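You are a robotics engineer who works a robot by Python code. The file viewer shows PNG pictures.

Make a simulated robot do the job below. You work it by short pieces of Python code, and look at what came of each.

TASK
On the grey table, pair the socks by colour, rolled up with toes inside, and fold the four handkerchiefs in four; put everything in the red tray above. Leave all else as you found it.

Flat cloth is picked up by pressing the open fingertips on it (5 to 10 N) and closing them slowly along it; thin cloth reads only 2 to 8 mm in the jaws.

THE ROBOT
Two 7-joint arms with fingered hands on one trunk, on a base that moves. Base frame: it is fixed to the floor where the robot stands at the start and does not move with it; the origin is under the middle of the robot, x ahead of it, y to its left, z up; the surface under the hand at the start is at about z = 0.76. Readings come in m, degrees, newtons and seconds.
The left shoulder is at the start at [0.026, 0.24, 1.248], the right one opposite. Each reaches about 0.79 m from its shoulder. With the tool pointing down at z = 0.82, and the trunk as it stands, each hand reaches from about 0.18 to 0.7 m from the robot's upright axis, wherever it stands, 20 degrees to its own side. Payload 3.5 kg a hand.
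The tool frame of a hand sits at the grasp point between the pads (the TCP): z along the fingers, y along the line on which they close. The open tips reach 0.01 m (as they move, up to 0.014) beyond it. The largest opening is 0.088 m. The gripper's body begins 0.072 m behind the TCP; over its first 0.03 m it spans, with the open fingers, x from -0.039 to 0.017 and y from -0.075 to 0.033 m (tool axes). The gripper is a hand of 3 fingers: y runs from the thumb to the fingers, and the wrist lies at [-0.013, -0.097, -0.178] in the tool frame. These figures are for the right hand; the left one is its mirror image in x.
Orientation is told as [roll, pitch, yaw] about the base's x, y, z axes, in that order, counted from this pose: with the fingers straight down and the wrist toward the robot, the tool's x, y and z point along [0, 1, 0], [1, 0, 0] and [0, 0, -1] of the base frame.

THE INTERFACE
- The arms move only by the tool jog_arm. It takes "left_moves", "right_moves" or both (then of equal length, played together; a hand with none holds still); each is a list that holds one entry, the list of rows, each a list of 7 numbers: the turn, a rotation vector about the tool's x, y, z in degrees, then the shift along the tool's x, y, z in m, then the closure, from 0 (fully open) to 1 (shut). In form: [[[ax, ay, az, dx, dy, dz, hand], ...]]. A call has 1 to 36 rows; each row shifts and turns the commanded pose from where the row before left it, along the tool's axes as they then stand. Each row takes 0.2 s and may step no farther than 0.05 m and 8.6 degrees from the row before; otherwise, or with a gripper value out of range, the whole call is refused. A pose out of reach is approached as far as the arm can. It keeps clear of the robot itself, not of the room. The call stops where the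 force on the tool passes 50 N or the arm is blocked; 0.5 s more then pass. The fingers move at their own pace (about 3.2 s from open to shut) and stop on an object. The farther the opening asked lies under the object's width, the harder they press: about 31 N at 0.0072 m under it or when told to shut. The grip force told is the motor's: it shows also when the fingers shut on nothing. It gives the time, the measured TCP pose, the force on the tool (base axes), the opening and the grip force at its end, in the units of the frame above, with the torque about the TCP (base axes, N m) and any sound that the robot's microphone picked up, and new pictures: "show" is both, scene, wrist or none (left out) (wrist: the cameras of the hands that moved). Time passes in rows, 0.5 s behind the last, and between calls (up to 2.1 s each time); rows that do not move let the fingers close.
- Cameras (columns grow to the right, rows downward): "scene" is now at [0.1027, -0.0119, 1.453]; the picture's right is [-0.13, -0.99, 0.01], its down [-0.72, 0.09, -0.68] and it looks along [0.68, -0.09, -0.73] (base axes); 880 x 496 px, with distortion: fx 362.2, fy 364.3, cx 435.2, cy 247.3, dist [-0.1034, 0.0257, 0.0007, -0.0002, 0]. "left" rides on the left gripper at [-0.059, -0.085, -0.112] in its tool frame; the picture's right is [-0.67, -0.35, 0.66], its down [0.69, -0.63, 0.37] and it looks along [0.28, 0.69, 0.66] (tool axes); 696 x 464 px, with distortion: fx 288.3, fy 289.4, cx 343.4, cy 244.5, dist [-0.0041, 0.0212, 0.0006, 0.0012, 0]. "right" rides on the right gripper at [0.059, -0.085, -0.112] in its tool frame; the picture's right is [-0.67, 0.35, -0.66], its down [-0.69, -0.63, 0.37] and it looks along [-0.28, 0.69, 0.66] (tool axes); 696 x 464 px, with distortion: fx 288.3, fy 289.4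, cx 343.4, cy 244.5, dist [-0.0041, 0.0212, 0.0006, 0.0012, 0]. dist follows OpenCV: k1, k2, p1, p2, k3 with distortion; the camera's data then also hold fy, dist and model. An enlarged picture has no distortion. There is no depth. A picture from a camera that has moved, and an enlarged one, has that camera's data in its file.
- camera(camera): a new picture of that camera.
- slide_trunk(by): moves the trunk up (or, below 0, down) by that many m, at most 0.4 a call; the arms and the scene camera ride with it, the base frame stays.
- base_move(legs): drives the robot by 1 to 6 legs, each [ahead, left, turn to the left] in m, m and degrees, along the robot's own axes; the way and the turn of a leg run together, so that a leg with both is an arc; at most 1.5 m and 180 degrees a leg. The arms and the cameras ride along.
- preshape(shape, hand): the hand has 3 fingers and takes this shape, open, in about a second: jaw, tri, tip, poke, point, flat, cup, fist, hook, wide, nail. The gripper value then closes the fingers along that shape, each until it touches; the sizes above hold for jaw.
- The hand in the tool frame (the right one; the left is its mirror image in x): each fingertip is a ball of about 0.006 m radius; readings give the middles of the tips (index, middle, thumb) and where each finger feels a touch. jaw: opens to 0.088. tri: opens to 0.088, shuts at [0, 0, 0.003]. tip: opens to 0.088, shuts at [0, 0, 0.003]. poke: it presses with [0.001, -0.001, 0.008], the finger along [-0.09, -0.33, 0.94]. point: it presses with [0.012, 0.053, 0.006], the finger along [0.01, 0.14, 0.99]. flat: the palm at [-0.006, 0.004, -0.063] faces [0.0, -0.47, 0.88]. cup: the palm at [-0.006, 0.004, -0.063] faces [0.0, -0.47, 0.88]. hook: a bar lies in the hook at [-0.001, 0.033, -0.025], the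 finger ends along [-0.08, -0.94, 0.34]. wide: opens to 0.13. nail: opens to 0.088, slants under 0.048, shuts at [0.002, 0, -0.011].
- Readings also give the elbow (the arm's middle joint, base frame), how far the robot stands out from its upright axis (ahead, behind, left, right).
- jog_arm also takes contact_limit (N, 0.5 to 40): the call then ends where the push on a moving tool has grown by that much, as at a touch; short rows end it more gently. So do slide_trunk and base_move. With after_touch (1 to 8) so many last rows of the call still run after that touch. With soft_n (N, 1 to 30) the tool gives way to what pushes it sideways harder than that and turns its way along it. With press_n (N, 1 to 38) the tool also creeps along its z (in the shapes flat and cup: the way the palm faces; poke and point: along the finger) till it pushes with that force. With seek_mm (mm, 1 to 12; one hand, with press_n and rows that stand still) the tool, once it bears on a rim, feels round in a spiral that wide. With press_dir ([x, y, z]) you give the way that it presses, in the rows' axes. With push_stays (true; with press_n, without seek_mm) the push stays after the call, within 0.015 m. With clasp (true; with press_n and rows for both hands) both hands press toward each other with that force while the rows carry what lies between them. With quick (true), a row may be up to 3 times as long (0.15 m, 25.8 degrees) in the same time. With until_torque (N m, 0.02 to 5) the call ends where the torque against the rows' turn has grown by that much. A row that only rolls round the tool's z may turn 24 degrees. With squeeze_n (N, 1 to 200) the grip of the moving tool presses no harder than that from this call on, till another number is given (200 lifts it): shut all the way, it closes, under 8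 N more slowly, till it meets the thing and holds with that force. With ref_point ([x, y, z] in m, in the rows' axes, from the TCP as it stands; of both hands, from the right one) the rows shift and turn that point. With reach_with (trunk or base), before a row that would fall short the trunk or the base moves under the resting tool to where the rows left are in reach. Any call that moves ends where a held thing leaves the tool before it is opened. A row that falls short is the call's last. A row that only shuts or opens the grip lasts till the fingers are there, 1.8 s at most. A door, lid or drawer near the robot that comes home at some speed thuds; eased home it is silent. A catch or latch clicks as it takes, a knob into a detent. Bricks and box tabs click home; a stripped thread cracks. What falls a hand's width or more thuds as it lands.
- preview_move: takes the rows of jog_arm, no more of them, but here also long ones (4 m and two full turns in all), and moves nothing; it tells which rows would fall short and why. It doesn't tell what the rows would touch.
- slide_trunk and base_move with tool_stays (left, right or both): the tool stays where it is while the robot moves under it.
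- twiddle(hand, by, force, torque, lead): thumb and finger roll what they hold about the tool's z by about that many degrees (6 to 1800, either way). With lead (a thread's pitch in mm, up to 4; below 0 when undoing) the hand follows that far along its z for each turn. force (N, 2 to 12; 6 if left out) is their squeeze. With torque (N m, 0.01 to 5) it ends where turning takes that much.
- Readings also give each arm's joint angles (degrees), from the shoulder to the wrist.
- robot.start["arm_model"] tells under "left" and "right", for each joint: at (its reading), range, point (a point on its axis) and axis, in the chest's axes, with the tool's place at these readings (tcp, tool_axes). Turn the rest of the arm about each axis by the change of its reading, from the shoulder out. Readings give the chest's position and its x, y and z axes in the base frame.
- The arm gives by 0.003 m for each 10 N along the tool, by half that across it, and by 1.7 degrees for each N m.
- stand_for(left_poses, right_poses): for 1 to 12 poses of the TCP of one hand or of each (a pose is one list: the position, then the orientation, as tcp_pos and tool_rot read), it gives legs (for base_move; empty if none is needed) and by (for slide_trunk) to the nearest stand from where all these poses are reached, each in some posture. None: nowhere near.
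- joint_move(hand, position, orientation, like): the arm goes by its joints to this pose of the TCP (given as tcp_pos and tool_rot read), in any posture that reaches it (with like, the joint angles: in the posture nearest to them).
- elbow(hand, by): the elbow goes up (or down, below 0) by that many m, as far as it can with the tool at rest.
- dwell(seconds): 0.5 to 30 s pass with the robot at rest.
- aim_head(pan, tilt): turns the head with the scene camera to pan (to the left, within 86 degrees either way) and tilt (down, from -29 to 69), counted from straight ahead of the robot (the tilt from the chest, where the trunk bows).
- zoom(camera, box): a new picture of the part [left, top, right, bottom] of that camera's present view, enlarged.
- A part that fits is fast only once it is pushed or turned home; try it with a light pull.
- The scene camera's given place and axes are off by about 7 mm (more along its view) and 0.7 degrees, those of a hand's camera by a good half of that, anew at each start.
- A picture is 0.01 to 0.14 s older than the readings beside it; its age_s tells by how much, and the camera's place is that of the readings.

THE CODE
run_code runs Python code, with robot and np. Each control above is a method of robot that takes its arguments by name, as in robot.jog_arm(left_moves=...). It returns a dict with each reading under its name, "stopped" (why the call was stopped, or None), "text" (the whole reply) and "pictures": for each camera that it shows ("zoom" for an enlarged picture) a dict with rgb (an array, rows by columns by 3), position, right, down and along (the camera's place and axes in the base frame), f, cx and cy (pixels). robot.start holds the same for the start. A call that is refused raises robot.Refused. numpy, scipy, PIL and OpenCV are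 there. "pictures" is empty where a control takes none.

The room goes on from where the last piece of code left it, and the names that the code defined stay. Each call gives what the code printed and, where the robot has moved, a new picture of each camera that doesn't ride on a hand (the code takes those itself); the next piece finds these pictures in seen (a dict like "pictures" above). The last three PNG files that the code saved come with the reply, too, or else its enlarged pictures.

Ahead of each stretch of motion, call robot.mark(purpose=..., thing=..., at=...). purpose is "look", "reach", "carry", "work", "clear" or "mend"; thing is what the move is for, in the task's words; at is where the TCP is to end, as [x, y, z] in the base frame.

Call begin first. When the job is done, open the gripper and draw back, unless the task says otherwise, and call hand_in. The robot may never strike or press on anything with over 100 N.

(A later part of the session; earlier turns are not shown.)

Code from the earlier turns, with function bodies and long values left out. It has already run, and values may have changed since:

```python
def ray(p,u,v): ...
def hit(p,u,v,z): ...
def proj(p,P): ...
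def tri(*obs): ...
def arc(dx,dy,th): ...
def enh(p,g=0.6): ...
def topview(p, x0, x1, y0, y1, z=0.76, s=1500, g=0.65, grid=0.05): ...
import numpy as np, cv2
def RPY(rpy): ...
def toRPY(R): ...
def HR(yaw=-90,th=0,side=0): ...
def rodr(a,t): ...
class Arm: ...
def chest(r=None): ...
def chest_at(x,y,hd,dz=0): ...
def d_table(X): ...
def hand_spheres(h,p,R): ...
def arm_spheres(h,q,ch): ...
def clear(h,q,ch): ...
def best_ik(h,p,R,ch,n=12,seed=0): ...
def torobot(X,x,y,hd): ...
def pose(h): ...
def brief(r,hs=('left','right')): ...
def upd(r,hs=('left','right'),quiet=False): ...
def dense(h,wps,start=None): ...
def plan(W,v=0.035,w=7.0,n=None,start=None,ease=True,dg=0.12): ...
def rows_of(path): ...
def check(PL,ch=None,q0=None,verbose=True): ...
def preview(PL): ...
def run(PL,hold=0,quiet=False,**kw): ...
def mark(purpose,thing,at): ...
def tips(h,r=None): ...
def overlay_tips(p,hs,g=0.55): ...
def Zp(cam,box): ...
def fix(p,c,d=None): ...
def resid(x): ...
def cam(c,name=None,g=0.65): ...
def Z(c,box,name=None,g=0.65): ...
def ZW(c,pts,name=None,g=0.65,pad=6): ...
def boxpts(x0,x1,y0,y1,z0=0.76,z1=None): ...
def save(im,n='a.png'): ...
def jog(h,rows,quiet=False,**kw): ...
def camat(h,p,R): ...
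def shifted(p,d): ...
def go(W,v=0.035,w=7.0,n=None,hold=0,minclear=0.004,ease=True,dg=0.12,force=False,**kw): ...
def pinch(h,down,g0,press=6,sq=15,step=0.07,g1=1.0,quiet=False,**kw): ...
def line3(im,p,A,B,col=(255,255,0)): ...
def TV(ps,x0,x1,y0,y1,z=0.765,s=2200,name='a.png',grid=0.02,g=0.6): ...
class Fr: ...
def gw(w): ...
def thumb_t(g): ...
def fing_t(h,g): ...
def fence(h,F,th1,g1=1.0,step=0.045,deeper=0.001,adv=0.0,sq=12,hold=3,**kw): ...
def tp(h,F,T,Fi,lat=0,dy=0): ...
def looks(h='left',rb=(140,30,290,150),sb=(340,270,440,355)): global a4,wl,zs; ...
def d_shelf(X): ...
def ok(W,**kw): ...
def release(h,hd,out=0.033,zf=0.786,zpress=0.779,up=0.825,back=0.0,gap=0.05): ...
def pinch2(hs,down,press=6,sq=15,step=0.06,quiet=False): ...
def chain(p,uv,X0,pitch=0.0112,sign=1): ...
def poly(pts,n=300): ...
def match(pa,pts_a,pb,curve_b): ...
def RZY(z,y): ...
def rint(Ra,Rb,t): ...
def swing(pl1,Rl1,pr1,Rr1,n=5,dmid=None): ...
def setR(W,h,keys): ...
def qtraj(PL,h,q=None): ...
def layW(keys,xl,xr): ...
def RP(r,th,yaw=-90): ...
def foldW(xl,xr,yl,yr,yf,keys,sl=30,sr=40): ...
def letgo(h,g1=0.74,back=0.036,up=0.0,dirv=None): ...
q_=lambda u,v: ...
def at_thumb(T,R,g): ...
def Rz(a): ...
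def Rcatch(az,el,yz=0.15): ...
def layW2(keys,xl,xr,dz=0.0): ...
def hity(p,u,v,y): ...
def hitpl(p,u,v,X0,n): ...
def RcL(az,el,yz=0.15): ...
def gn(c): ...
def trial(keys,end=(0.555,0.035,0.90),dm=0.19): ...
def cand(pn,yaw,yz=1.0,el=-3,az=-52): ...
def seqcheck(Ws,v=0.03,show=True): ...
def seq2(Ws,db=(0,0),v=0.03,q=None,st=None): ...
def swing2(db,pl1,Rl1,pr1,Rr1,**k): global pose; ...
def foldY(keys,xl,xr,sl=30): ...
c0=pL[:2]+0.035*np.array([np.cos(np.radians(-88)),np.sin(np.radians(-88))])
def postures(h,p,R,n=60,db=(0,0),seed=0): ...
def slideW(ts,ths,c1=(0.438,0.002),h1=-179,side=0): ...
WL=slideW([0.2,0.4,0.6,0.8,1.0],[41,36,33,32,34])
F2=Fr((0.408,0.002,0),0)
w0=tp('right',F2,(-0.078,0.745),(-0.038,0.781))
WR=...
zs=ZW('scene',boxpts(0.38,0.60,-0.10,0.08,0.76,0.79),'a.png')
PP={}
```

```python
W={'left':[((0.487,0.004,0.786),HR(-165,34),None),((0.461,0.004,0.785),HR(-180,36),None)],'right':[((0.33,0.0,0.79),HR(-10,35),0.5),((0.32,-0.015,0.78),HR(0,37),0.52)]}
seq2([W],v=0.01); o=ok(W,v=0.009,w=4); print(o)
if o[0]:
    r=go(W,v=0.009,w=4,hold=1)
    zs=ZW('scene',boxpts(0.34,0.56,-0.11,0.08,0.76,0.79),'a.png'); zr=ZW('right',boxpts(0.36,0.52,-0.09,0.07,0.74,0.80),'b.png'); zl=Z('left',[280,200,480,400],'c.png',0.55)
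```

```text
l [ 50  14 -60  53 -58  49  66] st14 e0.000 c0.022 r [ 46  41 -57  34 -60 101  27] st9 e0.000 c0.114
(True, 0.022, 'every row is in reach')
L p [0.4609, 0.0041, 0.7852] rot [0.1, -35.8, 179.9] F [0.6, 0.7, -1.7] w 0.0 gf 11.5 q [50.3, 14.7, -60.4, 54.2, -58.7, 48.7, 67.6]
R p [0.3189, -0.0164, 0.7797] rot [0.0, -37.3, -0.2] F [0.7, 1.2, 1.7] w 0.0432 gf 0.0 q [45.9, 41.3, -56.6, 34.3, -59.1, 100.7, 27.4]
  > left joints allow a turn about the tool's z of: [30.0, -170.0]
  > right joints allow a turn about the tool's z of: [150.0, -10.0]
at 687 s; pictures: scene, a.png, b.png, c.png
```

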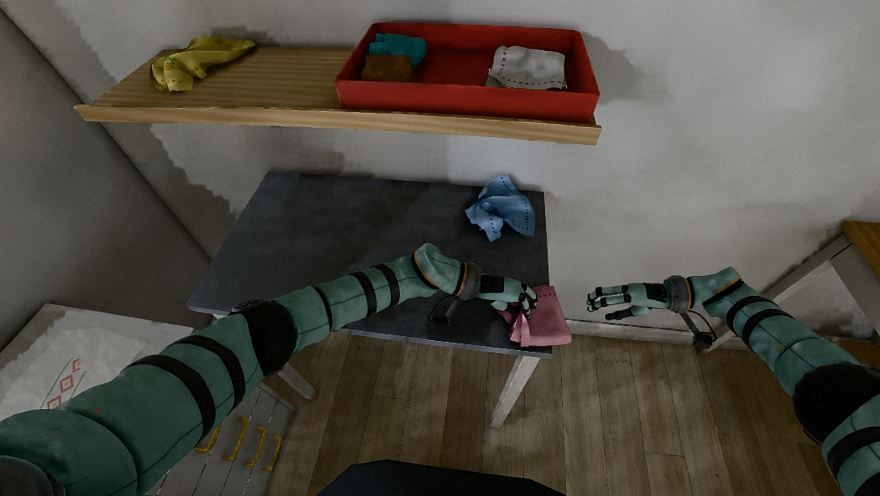

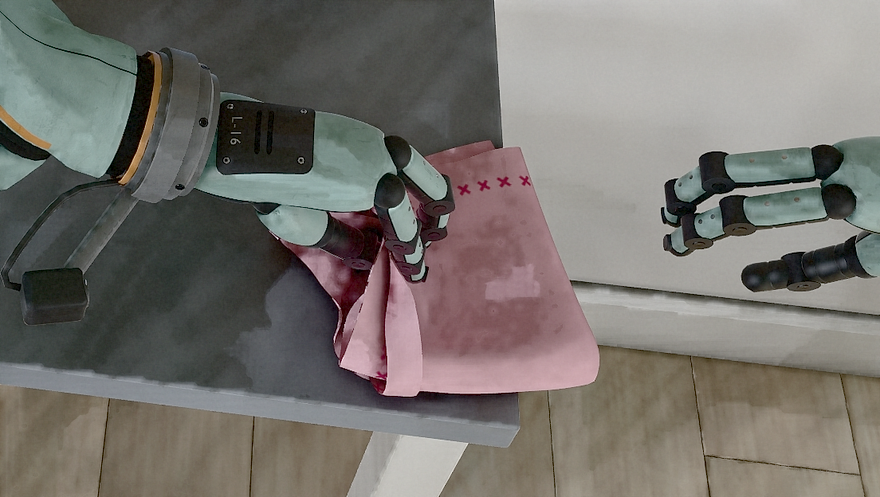

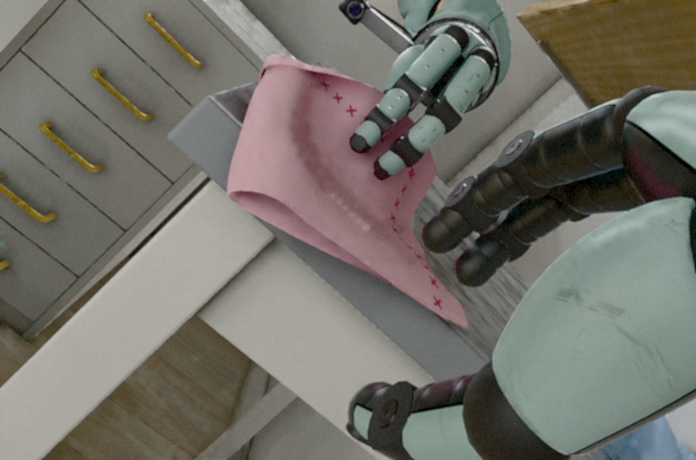

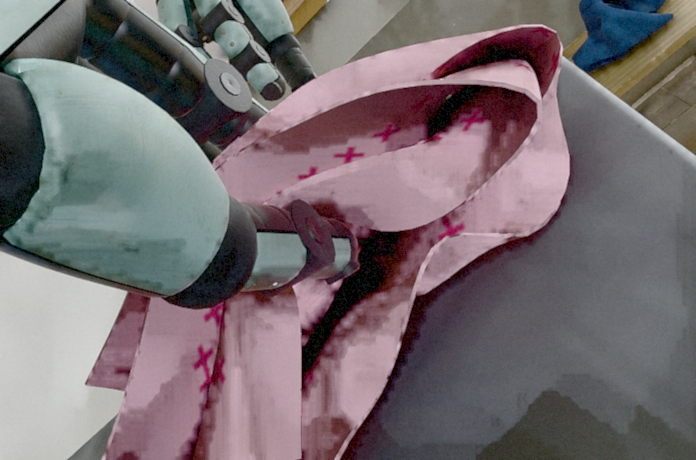

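```python
pL,RL=pose('left'); Tt=pL+RL@thumb_t(0.985); F5=Fr(Tt,-180); print(Tt)
K=[((-0.001,0.777),(0.020,0.795)),((-0.018,0.775),(0.006,0.797)),((-0.042,0.776),(-0.016,0.800))]
W={'left':[tp('left',F5,a,b) for a,b in K]+[((0.55,0.02,0.805),HR(-168,36),0.66),((0.59,0.05,0.825),HR(-150,30),0.62)]}
print([(np.round(w[0],3).tolist(),round(-toRPY(w[1])[1]),round(w[2],2)) for w in W['left']])
seq2([W],v=0.015); o=ok(W,v=0.016,w=5,dg=0.07); print(o)
if o[0] and o[1]>0.008:
    mark('clear','pink handkerchief',W['left'][-1][0])
    r=go(W,v=0.016,w=5,dg=0.07,hold=1)
    zs=ZW('scene',boxpts(0.34,0.56,-0.11,0.08,0.76,0.79),'a.png'); zr=ZW('right',boxpts(0.36,0.52,-0.09,0.07,0.74,0.80),'b.png'); zl=ZW('left',boxpts(0.38,0.53,-0.08,0.07,0.755,0.79),'c.png')
```

```text
[0.4663 0.0041 0.7805]
[([0.458, 0.004, 0.788], 42, 0.83), ([0.474, 0.004, 0.788], 43, 0.77), ([0.497, 0.004, 0.79], 44, 0.74), ([0.55, 0.02, 0.805], 36, 0.66), ([0.59, 0.05, 0.825], 30, 0.62)]
 l [ 59  51 -93 108 -42 -21 118] st17 e0.000 c0.016
(True, 0.016, 'every row is in reach')
L p [0.5908, 0.0504, 0.8242] rot [-0.1, -30.3, -150.1] F [0.9, -0.1, -1.8] w 0.0333 gf 0.0 q [59.1, 51.5, -93.6, 108.5, -43.9, -21.3, 119.5]
  > left joints allow a turn about the tool's z of: [260.0, -140.0]
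at 690 s; pictures: scene, a.png, b.png, c.png
```

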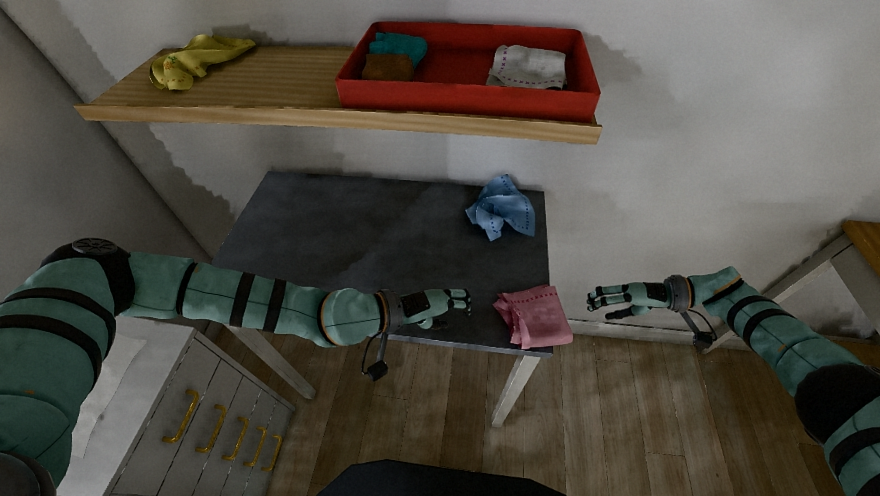

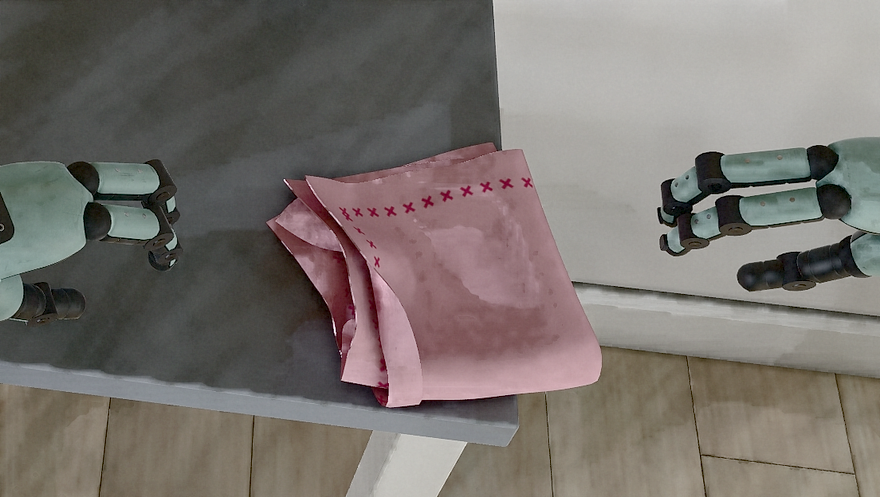

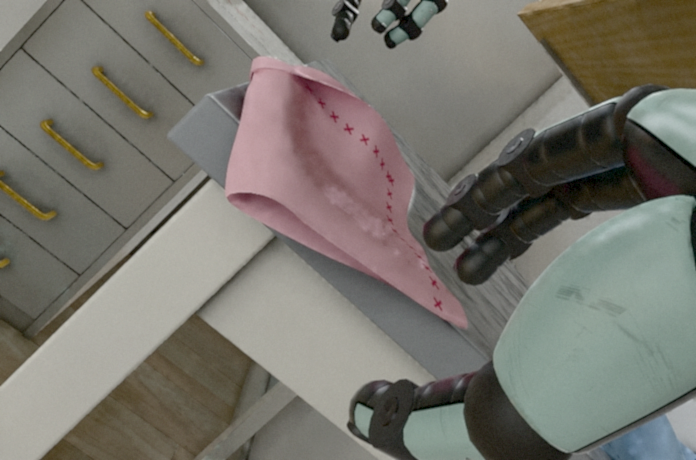

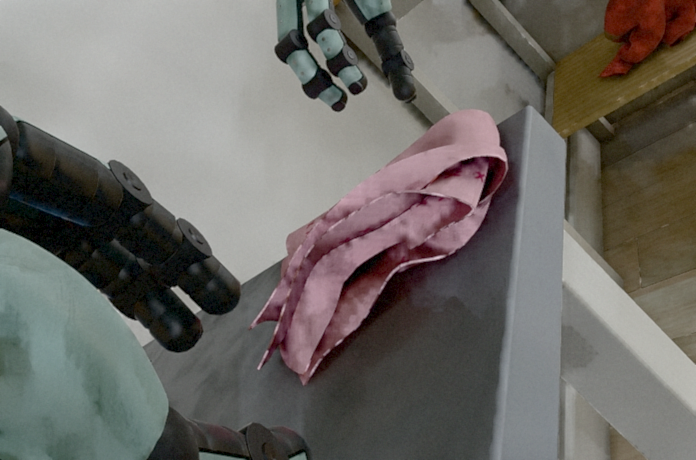

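```python
print(tri((zs,601,355),(zr,228,197)),tri((zs,522,150),(zr,466,326)))
match(zr,[(270,205),(320,240),(375,275),(420,300)],zs,[(601,350),(575,290),(550,225),(522,150)])
for uv in [(260,218),(300,245),(340,262)]:
    print('lower',uv,[hitpl(zr,*uv,np.array([x_,0,0]),np.array([1.,0,0])).round(4).tolist() for x_ in (0.375,0.385,0.395)])
F2=Fr((0.3835,0.004,0),20)
K=[((-0.020,0.738),(0.020,0.782)),((0.006,0.739),(0.042,0.782)),((0.012,0.754),(0.040,0.783)),((0.013,0.766),(0.031,0.781)),((0.0135,0.7695),(0.025,0.776))]
Wp={'right':[tp('right',F2,a,b) for a,b in K]}; Wp['right'][-1]=Wp['right'][-1][:2]+(1.0,)
seq2([Wp],v=0.01); print(ok(Wp,v=0.010,w=4,dg=0.06,ease=False))
```

```text
(array([0.3678, 0.0326, 0.7527]), [0.0059, 0.0059]) (array([ 0.4001, -0.0726,  0.7667]), [0.0004, 0.0004])
(270, 205) [601. 350.] [0.3691 0.0262 0.7574] 0.0003
(320, 240) [582. 305.] [0.376  0.0046 0.758 ] 0.0
(375, 275) [560. 250.] [ 0.3843 -0.0219  0.7601] 0.0
(420, 300) [541. 202.] [ 0.392  -0.0456  0.7633] 0.0
lower (260, 218) [[0.375, 0.0251, 0.7494], [0.385, 0.0242, 0.7459], [0.395, 0.0232, 0.7424]]
lower (300, 245) [[0.375, 0.0085, 0.7519], [0.385, 0.0067, 0.7485], [0.395, 0.0048, 0.7452]]
lower (340, 262) [[0.375, -0.0061, 0.7573], [0.385, -0.0087, 0.7542], [0.395, -0.0113, 0.7511]]
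 r [ 57  23 -80  11 -62 125   4] st17 e0.030 c0.048
(False, 0.048, 'right hand would fall short: row 2, 3, 4, 5, 6, 7 (row 2: the arm is stretched; short by 0.006 m and 2.0 degrees; the last pose is in reach with the t')
at 690 s; pictures: scene
```

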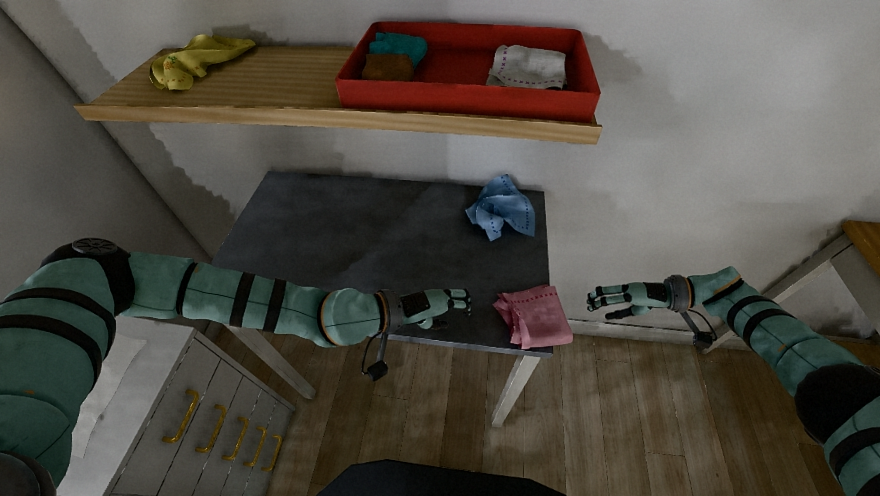

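```python
mark('reach','pink handkerchief',(0.395,0.008,0.774))
r=robot.base_move(legs=[[0.08,0.10,0]],tool_stays='right'); upd(r); print(r.get('robot x, y, heading'),r.get('stopped'))
zs=ZW('scene',boxpts(0.34,0.56,-0.11,0.08,0.76,0.79),'a.png'); zr=ZW('right',boxpts(0.36,0.52,-0.09,0.07,0.74,0.80),'b.png'); zt=ZW('scene',boxpts(0.42,0.79,-0.355,-0.125,1.095,1.142),'c.png')
```

```text
L p [0.6917, -0.0298, 0.8243] rot [0.0, -30.3, -150.3] F [-1.1, -1.3, -0.2] w 0.0333 gf 0.0 q [59.1, 51.5, -93.5, 108.3, -44.1, -21.0, 119.4]
R p [0.3206, -0.0159, 0.7799] rot [0.0, -37.3, -0.2] F [1.6, 1.0, 1.2] w 0.0432 gf 0.0 q [34.3, 56.2, -55.5, 45.4, -57.8, 107.1, 18.6]
[0.6627, 0.3885, -89.4] None
at 693 s; pictures: scene, a.png, b.png, c.png
```

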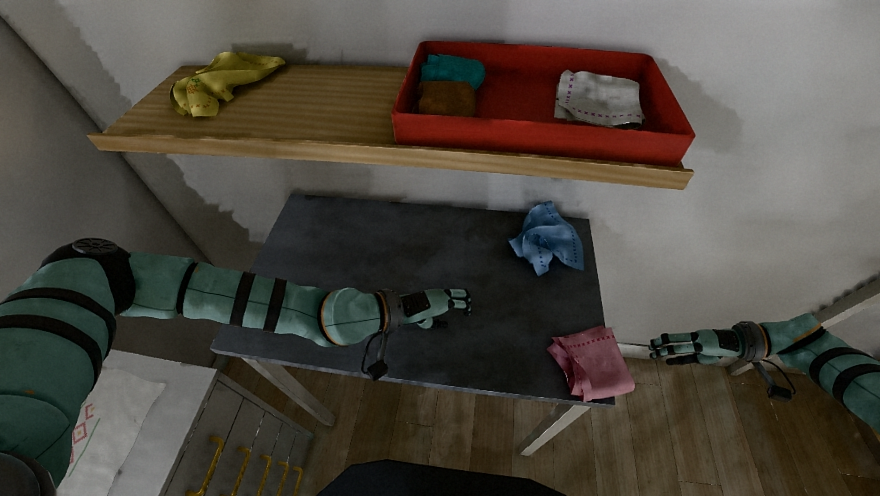

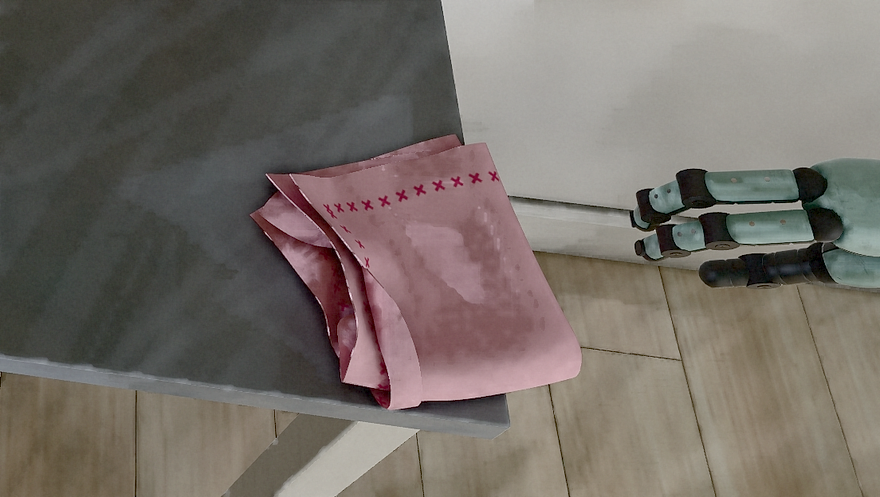

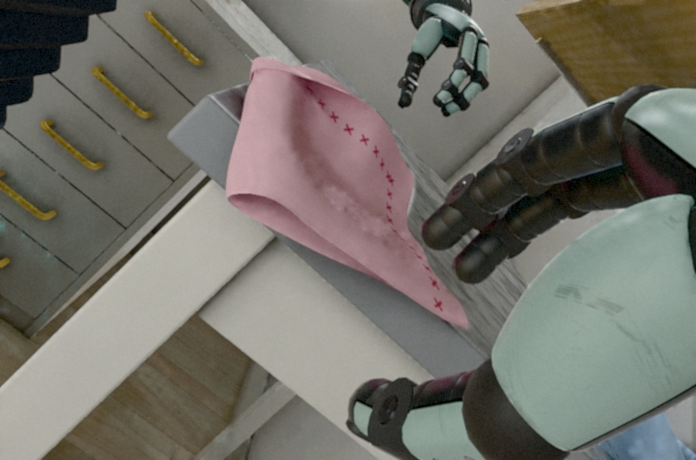

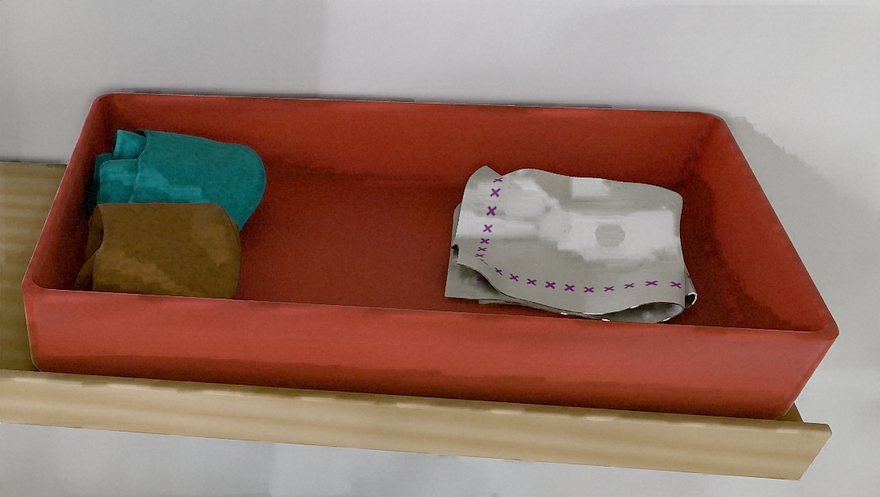

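```python
F2=Fr((0.378,-0.004,0),18)
K=[((-0.018,0.736),(0.020,0.784)),((0.011,0.736),(0.046,0.786)),((0.0175,0.752),(0.045,0.786)),((0.019,0.765),(0.037,0.783)),((0.0195,0.7695),(0.031,0.776))]
Wp={'right':[tp('right',F2,a,b) for a,b in K]}; Wp['right'][-1]=Wp['right'][-1][:2]+(1.0,)
seq2([Wp],v=0.01); o=ok(Wp,v=0.011,w=4,dg=0.06,ease=False); print(o)
if o[0]:
    r=go(Wp,v=0.011,w=4,dg=0.06,ease=False,hold=3,squeeze_n=12)
    zs=ZW('scene',boxpts(0.34,0.56,-0.11,0.08,0.76,0.79),'a.png'); zr=ZW('right',boxpts(0.37,0.46,-0.07,0.06,0.745,0.79),'b.png')
```

```text
r [  49   28  -13    4 -156  160  -30] st62 e0.020 c0.044
(False, 0.044, 'right hand would fall short: row 4, 5, 6 (row 4: the arm is stretched; short by 0.009 m and 4.0 degrees; another posture of the arm reaches the last p')
at 693 s; pictures: scene
```

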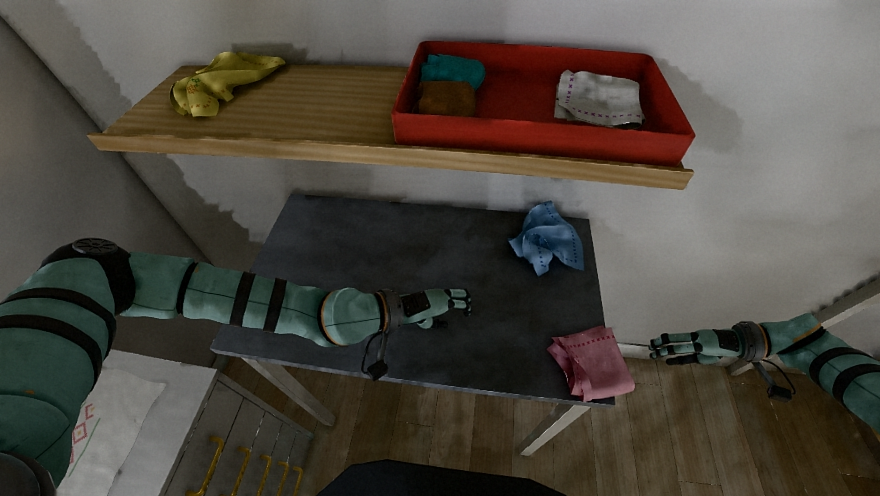

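```python
F2=Fr((0.377,0.0,0),7)
K=[((-0.018,0.738),(0.026,0.783)),((0.010,0.738),(0.054,0.786)),((0.0185,0.752),(0.052,0.786)),((0.020,0.765),(0.040,0.783)),((0.021,0.7695),(0.0325,0.776))]
Wp={'right':[tp('right',F2,a,b) for a,b in K]}; Wp['right'][-1]=Wp['right'][-1][:2]+(1.0,)
seq2([Wp],v=0.01); o=ok(Wp,v=0.011,w=4,dg=0.06,ease=False); print(o)
if o[0]:
    r=go(Wp,v=0.011,w=4,dg=0.06,ease=False,hold=3,squeeze_n=12)
    zs=ZW('scene',boxpts(0.34,0.56,-0.11,0.08,0.76,0.79),'a.png'); zr=ZW('right',boxpts(0.37,0.46,-0.07,0.06,0.745,0.79),'b.png')
```

```text
r [ 33  53 -55  58 -58  98  26] st4 e0.000 c0.043
(True, 0.043, 'every row is in reach')
R p [0.4032, 0.0032, 0.7746] rot [-0.3, -40.0, 7.0] F [0.8, 1.8, 2.1] w 0.0 gf 11.8 q [32.4, 54.0, -55.1, 59.4, -57.0, 97.1, 25.8]
  > right joints allow a turn about the tool's z of: [240.0, -360.0]
at 698 s; pictures: scene, a.png, b.png
```

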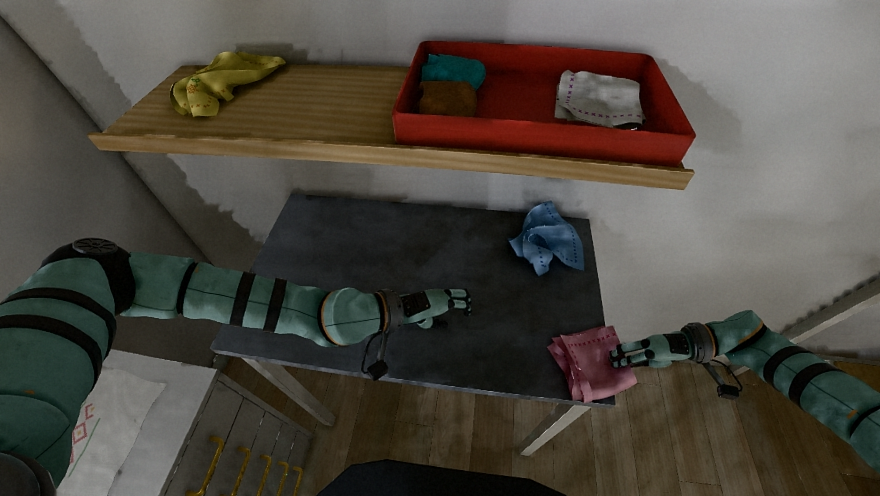

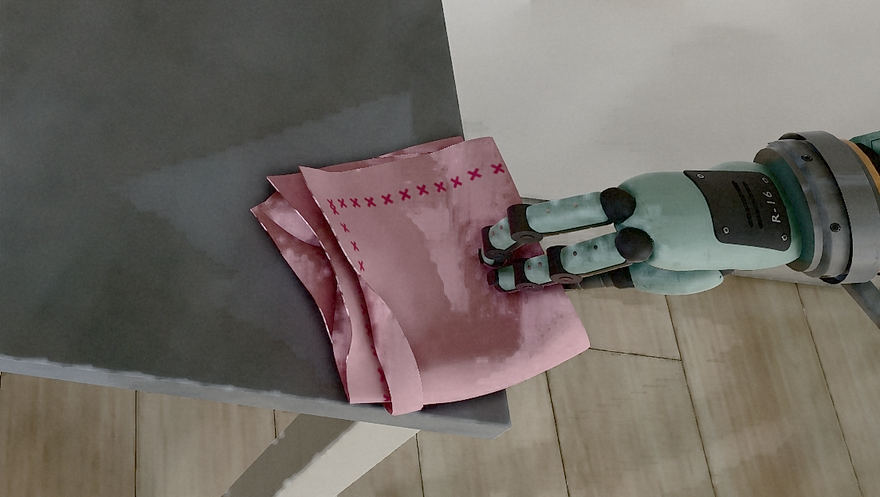

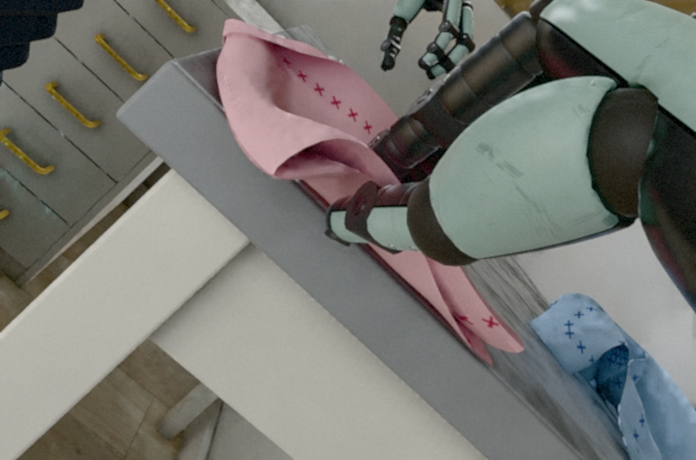

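```python
W={'right':[((0.415,0.005,0.81),HR(4,34),None),((0.45,0.005,0.89),HR(-15,24),None),((0.51,-0.005,1.0),HR(-48,18),None),((0.58,-0.025,1.12),HR(-76,16),None),((0.62,-0.055,1.19),HR(-90,12),None)]}
Wt={'right':[((0.625,-0.105,1.19),HR(-90,12),None),((0.625,-0.17,1.178),HR(-90,6),None),((0.625,-0.225,1.15),HR(-90,4),None),((0.625,-0.275,1.128),HR(-90,2),None),((0.625,-0.298,1.118),HR(-90,0),None)]}
seq2([W,Wt]); print(ok(W),ok({'right':W['right']+Wt['right']},v=0.04))
```

```text
r [ 168   40 -135  122  102  -46  118] st62 e0.016 c0.055
 r [ 120   23 -119   46  131  -60   61] st10 e0.000 c0.034
(False, 0.055, 'right hand would fall short: row 11, 12, 13, 14 (row 11: joint 3, 4 at its end (1 is at the shoulder); short by 0.028 m and 6.0 degrees; another postu') (False, 0.034, 'right hand would fall short: row 11, 12, 13, 14 (row 11: joint 4 at its end (1 is at the shoulder); short by 0.028 m and 6.0 degrees; another posture ')
at 698 s; pictures: scene
```

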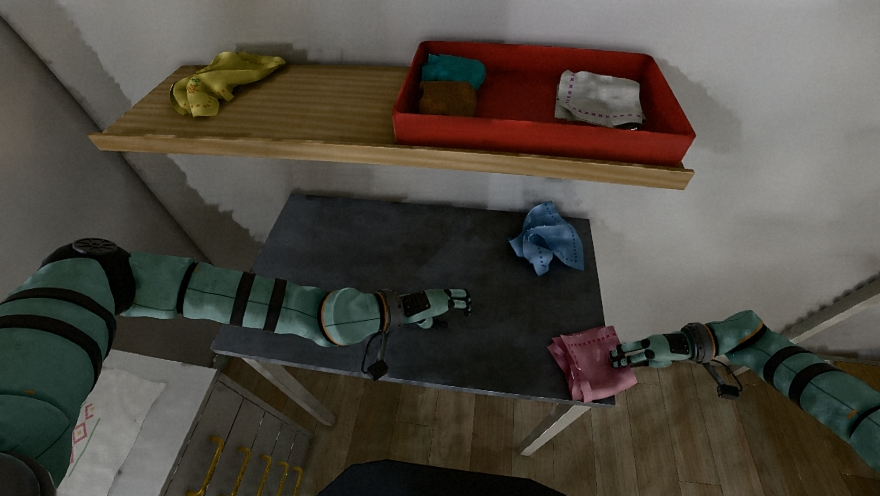

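```python
for path in [[((0.42,0.0,0.81),HR(4,32),None),((0.49,-0.01,0.88),HR(-20,20),None),((0.58,-0.03,0.97),HR(-58,10),None),((0.62,-0.045,1.08),HR(-84,8),None),((0.625,-0.06,1.19),HR(-90,10),None)],
             [((0.42,0.0,0.81),HR(4,32),None),((0.49,-0.01,0.87),HR(-35,22),None),((0.58,-0.03,0.95),HR(-75,16),None),((0.62,-0.045,1.07),HR(-90,14),None),((0.625,-0.06,1.19),HR(-90,14),None)],
             [((0.42,0.0,0.81),HR(4,32),None),((0.49,-0.01,0.87),HR(-35,22,-10),None),((0.58,-0.03,0.95),HR(-75,16,-12),None),((0.62,-0.045,1.07),HR(-90,14,-8),None),((0.625,-0.06,1.19),HR(-90,14),None)],
             [((0.42,0.0,0.81),HR(4,32),None),((0.49,-0.01,0.87),HR(-35,22,15),None),((0.58,-0.03,0.95),HR(-75,16,20),None),((0.62,-0.045,1.07),HR(-90,14,15),None),((0.625,-0.06,1.19),HR(-90,14,10),None)]]:
    W={'right':path}; seq2([W,Wt]); print(ok({'right':W['right']+Wt['right']},v=0.04))
```

```text
r [  94   41  -38   98 -162  143  170] st46 e0.118 c0.010
 r [ 108    7  -31    4 -162   84  170] st39 e0.112 c0.018
(True, 0.009, 'every row is in reach')
 r [ 119   53  -78  123  103 -107  132] st32 e0.000 c0.051
 r [103  25 -71  46  93 -84  70] st11 e0.000 c0.034
(True, 0.034, 'every row is in reach')
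 r [ 105   49  -62  122  106 -125  136] st28 e0.000 c0.051
 r [ 96  22 -52  46  80 -93  69] st11 e0.000 c0.034
(True, 0.034, 'every row is in reach')
 r [129  59 -92 126  94 -85 133] st23 e0.000 c0.049
 r [109  26 -88  46 105 -76  69] st11 e0.000 c0.034
(True, 0.034, 'every row is in reach')
at 698 s; pictures: scene
```

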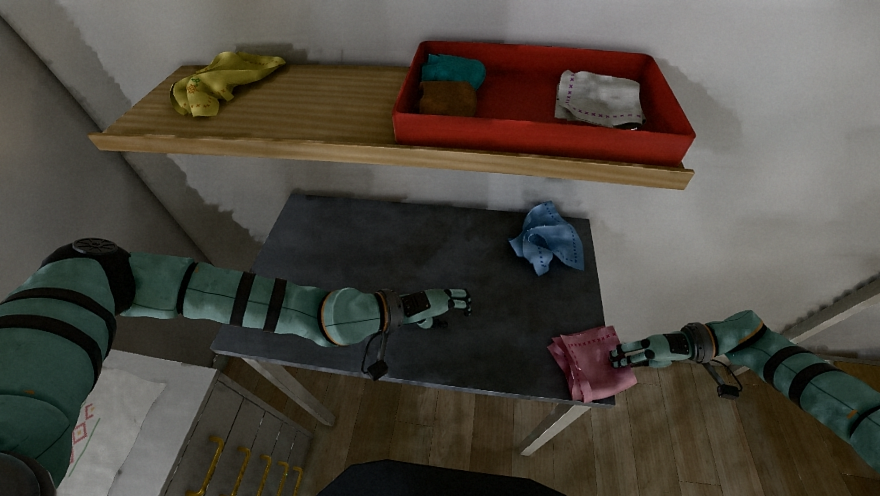

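```python
W={'right':[((0.42,0.0,0.81),HR(4,32),None),((0.49,-0.01,0.875),HR(-35,22,-10),None),((0.575,-0.025,0.96),HR(-75,16,-12),None),((0.615,-0.04,1.07),HR(-90,14,-8),None),((0.625,-0.055,1.185),HR(-90,14),None)],
   'left':[((0.70,-0.03,0.828),HR(-148,30),None),((0.73,-0.025,0.84),HR(-142,30,-8),None),((0.76,-0.02,0.86),HR(-135,30,-18),None),((0.78,-0.02,0.88),HR(-128,30,-28),None),((0.79,-0.02,0.89),HR(-122,30,-35),None)]}
seq2([W]); o=ok(W); print(o); _=check(plan(W))
if o[0]:
    mark('carry','pink handkerchief',(0.625,-0.298,1.118))
    r=go(W,v=0.03,w=6,hold=2)
    zs=ZW('scene',boxpts(0.53,0.72,-0.12,-0.02,1.06,1.2),'a.png'); zr=cam('right','b.png'); zl=cam('left','c.png')
```

```text
r [ 107   50  -65  124  106 -123  137] st25 e0.000 c0.055 l [ 37  71 -70 123 -39 -22 148] st3 e0.000 c0.068
(True, 0.055, 'every row is in reach')
right rows 22 clear shelf/table/wall [0.056 0.055 0.278] at [17  0  0] ikerr 0.0002 qend [ 107.   50.  -65.  124.  106. -123.  137.]
left rows 22 clear shelf/table/wall [0.135 0.068 0.316] at [20  0  0] ikerr 0.0002 qend [ 37.  71. -70. 123. -39. -22. 148.]
arm-arm 0.179 at 15
R p [0.6275, -0.0553, 1.1833] rot [-0.5, -13.6, -89.6] F [1.9, 0.3, -0.6] w 0.0 gf 12.2 q [112.0, 51.0, -70.5, 123.7, 104.6, -116.4, 134.8]
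L p [0.7898, -0.0199, 0.8905] rot [-39.1, -24.3, -103.8] F [0.2, -1.2, -1.9] w 0.0333 gf 0.0 q [36.4, 70.6, -69.6, 123.0, -38.5, -21.5, 147.2]
  > left joints allow a turn about the tool's z of: [10.0, -80.0]
  > right joints allow a turn about the tool's z of: [80.0, -140.0]
at 705 s; pictures: scene, a.png, b.png, c.png
```

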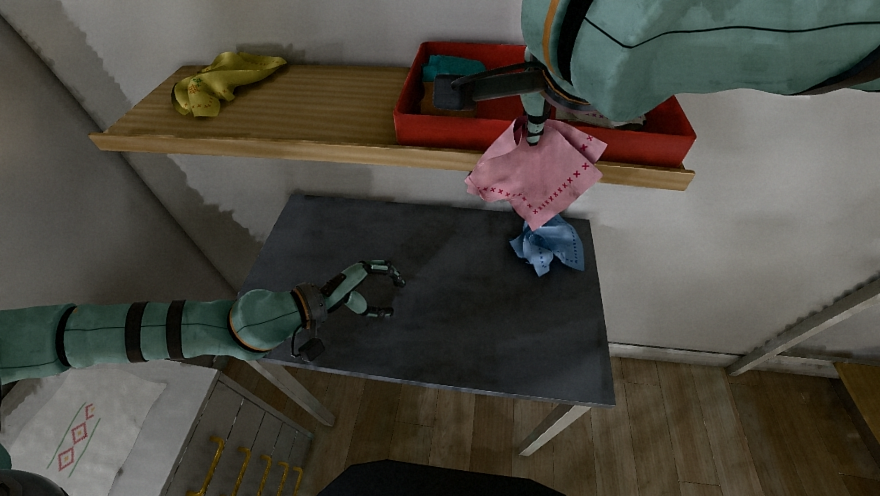

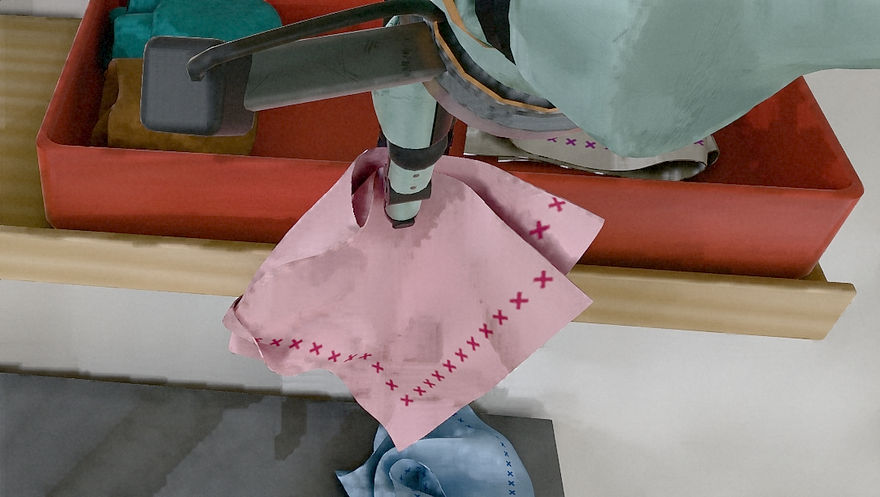

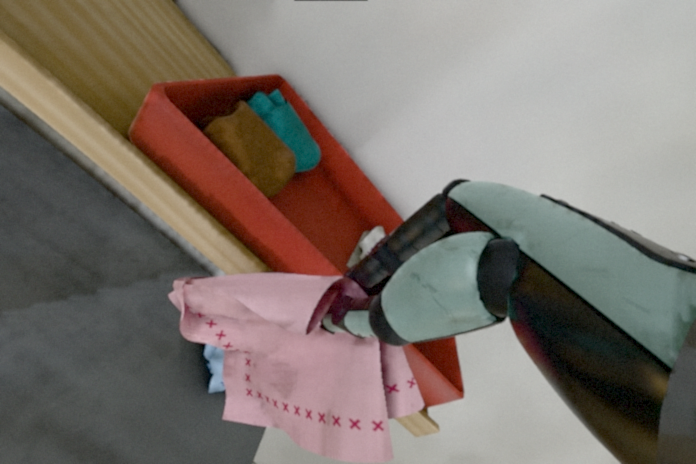

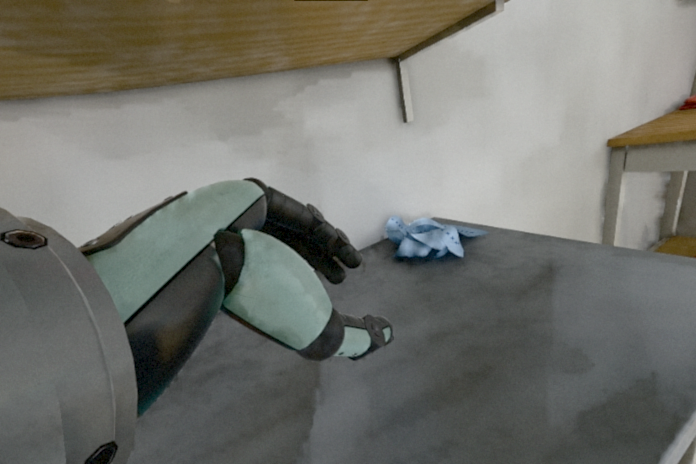

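```python
pR,RR=pose('right'); HP={}
for nm,a,b in [('spineHem',(224,320),(169,297)),('c4',(398,450),(223,421)),('c4st',(407,400),(248,391)),('nearSt',(542,279),(377,426)),('farFold',(604,220),(424,410)),('centre',(362,228),(307,333))]:
    HP[nm],e=tri((zs,*a),(zr,*b)); print(nm,(HP[nm]-pR).round(3),e)
for nm,uv,z in [('brown right',(241,250),1.105),('teal right',(266,180),1.11),('white left',(446,295),1.097),('white left back',(453,210),1.10),('floor back',(350,180),1.095),('rim front',(400,306),1.142),('rim back',(400,100),1.142)]:
    print(nm,hit(zt,*uv,z).round(3))
```

```text
spineHem [ 0.061  0.017 -0.061] [0.003, 0.003]
c4 [-0.022  0.024 -0.124] [0.002, 0.002]
c4st [-0.023  0.007 -0.108] [0.0012, 0.0012]
nearSt [-0.05   0.035 -0.014] [0.0016, 0.0016]
farFold [-0.067  0.021  0.002] [0.0008, 0.0008]
centre [0.016 0.038 0.005] [0.0024, 0.0024]
brown right [ 0.689 -0.241  1.105]
teal right [ 0.68  -0.316  1.11 ]
white left [ 0.574 -0.22   1.097]
white left back [ 0.564 -0.31   1.1  ]
floor back [ 0.626 -0.353  1.095]
rim front [ 0.611 -0.133  1.142]
rim back [ 0.603 -0.359  1.142]
at 705 s; pictures: none, as the robot has not moved
```

```python
Wt={'right':[((0.605,-0.09,1.19),HR(-80,12),None),((0.595,-0.135,1.188),HR(-72,9),None),((0.605,-0.19,1.175),HR(-66,6),None),((0.622,-0.245,1.15),HR(-64,3),None),((0.635,-0.28,1.13),HR(-64,1),None),((0.641,-0.297,1.12),HR(-64,0),None)]}
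seq2([Wt]); o=ok(Wt,v=0.02); print(o)
```

```text
r [ 97  23 -53  42  93 -81  35] st17 e0.000 c0.032
(True, 0.032, 'every row is in reach')
at 705 s; pictures: scene
```

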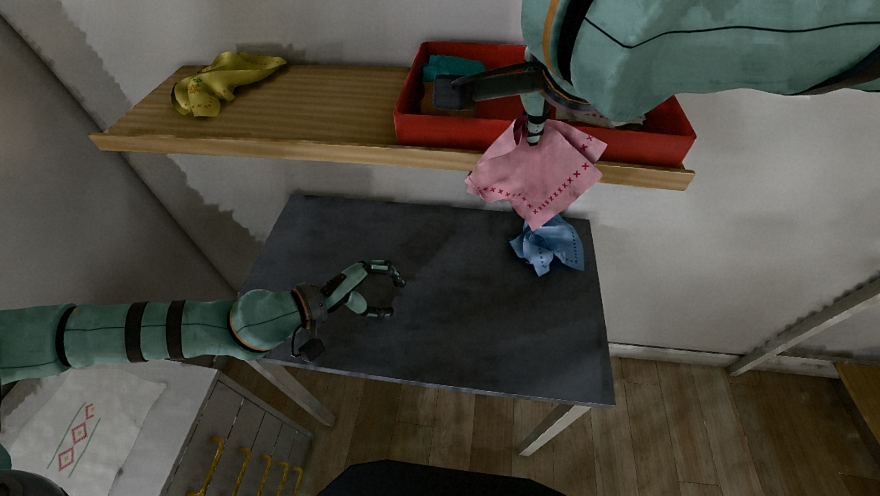

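```python
r=go(Wt,v=0.018,w=5,hold=2)
zs=ZW('scene',boxpts(0.52,0.74,-0.355,-0.15,1.095,1.142),'a.png'); zr=cam('right','b.png')
```

```text
R p [0.6403, -0.2975, 1.1208] rot [-0.1, -0.3, -63.8] F [0.9, 1.8, 0.6] w 0.0 gf 12.0 q [97.0, 23.9, -53.8, 43.1, 93.3, -81.3, 35.3]
  > right joints allow a turn about the tool's z of: [50.0, -20.0]
at 709 s; pictures: scene, a.png, b.png
```

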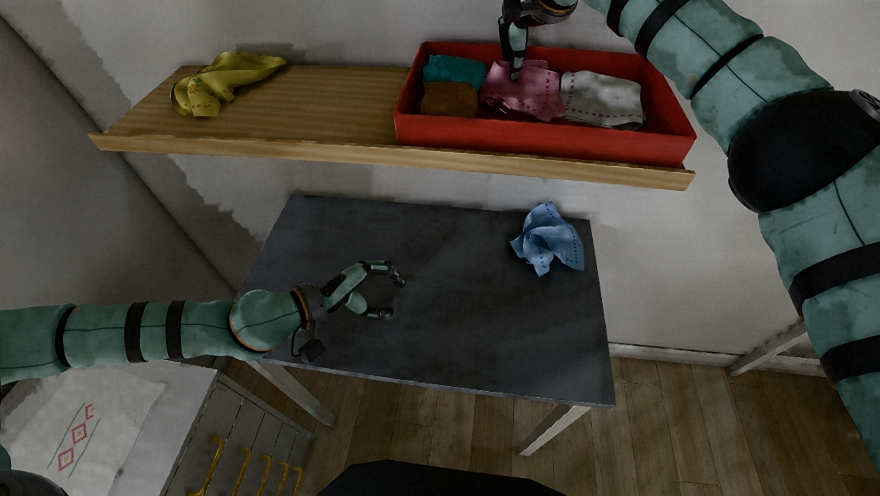

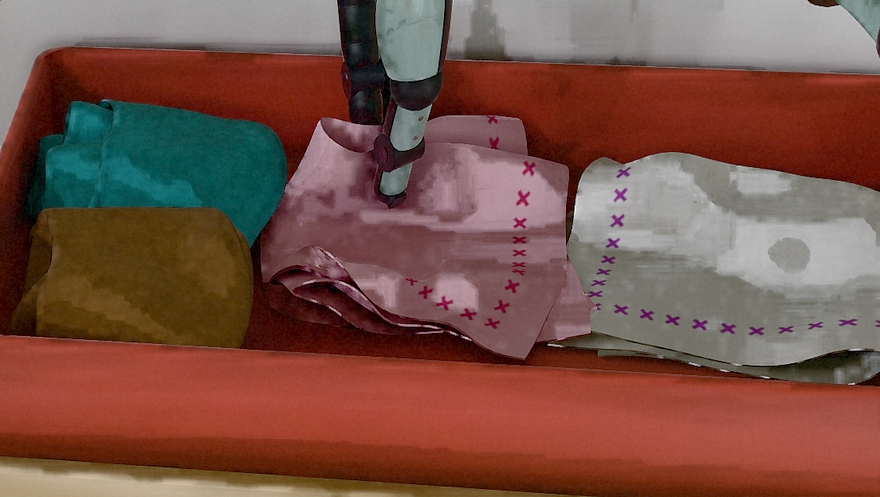

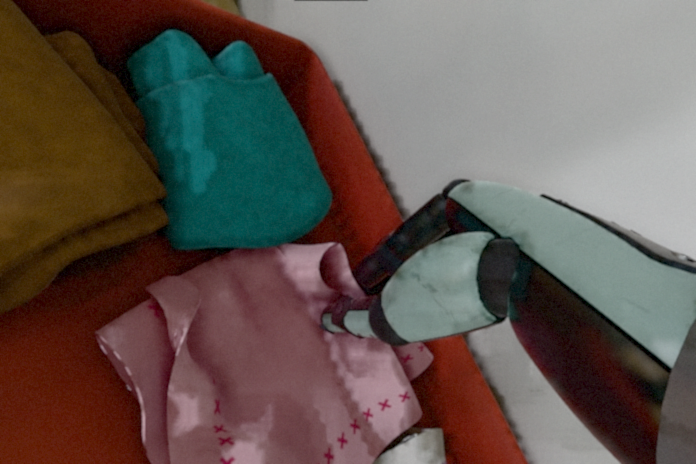

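```python
za=Z('scene',[475,85,575,135],'a.png',0.5); zb=Z('right',[70,260,376,464],'b.png',0.5)
for nm,uv,z in [('c4',(525,358),1.10),('cX',(590,336),1.098),('spineHem',(262,275),1.108),('fold near',(568,166),1.12)]: print(nm,hit(zs,*uv,z).round(3))
```

```text
c4 [ 0.585 -0.203  1.1  ]
cX [ 0.559 -0.225  1.098]
spineHem [ 0.685 -0.237  1.108]
fold near [ 0.566 -0.314  1.12 ]
at 709 s; pictures: a.png, b.png
```

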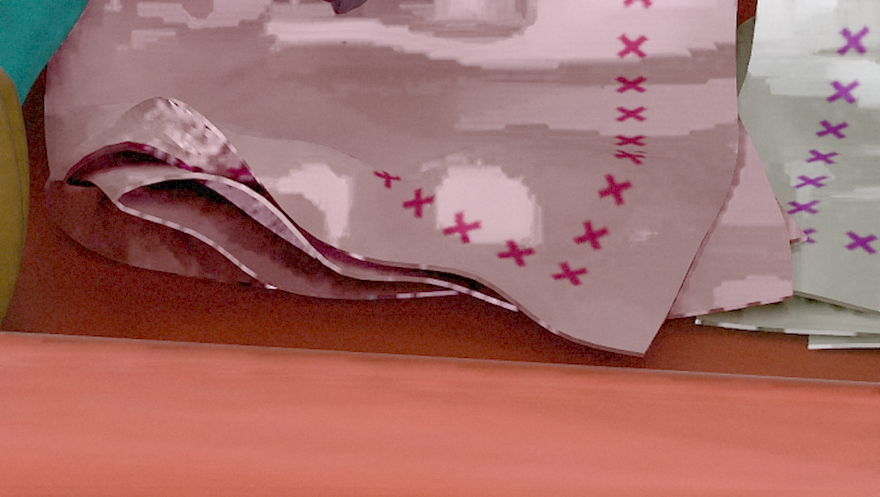

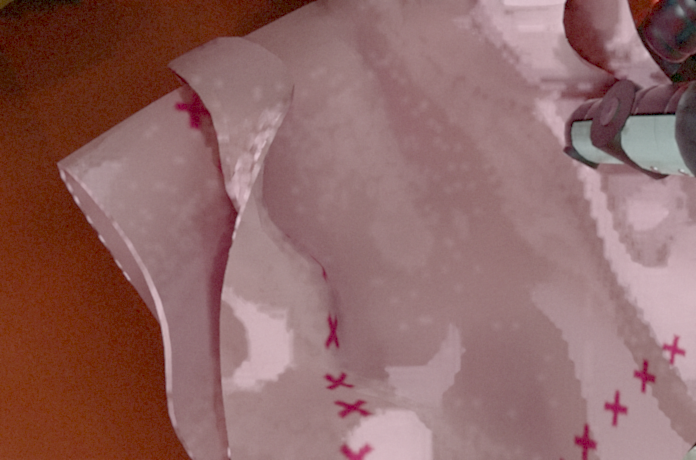

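```python
pR,RR=pose('right'); u_=RR[:,1].copy(); u_[2]=0; u_/=np.linalg.norm(u_)
Tt=pR+RR@thumb_t(0.985)
W={'right':[at_thumb(Tt+[0,0,-0.002]-u_*0.001,RR,0.80),at_thumb(Tt+u_*0.008+[0,0,0.006],RR,0.78),at_thumb(Tt+u_*0.013+[0,0,0.026],HR(-64,3),0.76),((0.635,-0.29,1.185),HR(-66,6),0.74),((0.61,-0.25,1.20),HR(-72,6),0.72)]}
seq2([W],v=0.01); o=ok(W,v=0.012,dg=0.06); print(o,[np.round(w[0],3) for w in W['right']])
if o[0]:
    mark('clear','pink handkerchief',(0.61,-0.25,1.20))
    r=go(W,v=0.012,dg=0.06,hold=1)
    zs=ZW('scene',boxpts(0.52,0.74,-0.355,-0.15,1.095,1.142),'a.png'); zr=ZW('right',boxpts(0.54,0.70,-0.355,-0.18,1.095,1.12),'b.png',0.5)
```

```text
r [ 98  39 -55  71  94 -90  61] st7 e0.000 c0.014
(True, 0.015, 'every row is in reach') [array([ 0.643, -0.304,  1.121]), array([ 0.648, -0.313,  1.129]), array([ 0.65 , -0.318,  1.149]), array([ 0.635, -0.29 ,  1.185]), array([ 0.61, -0.25,  1.2 ])]
R p [0.6104, -0.2504, 1.2003] rot [0.0, -5.9, -72.4] F [1.7, 0.4, 1.0] w 0.0236 gf 0.1 q [98.2, 38.8, -53.8, 70.8, 93.7, -92.0, 62.0]
  > right joints allow a turn about the tool's z of: [80.0, -60.0]
at 713 s; pictures: scene, a.png, b.png
```

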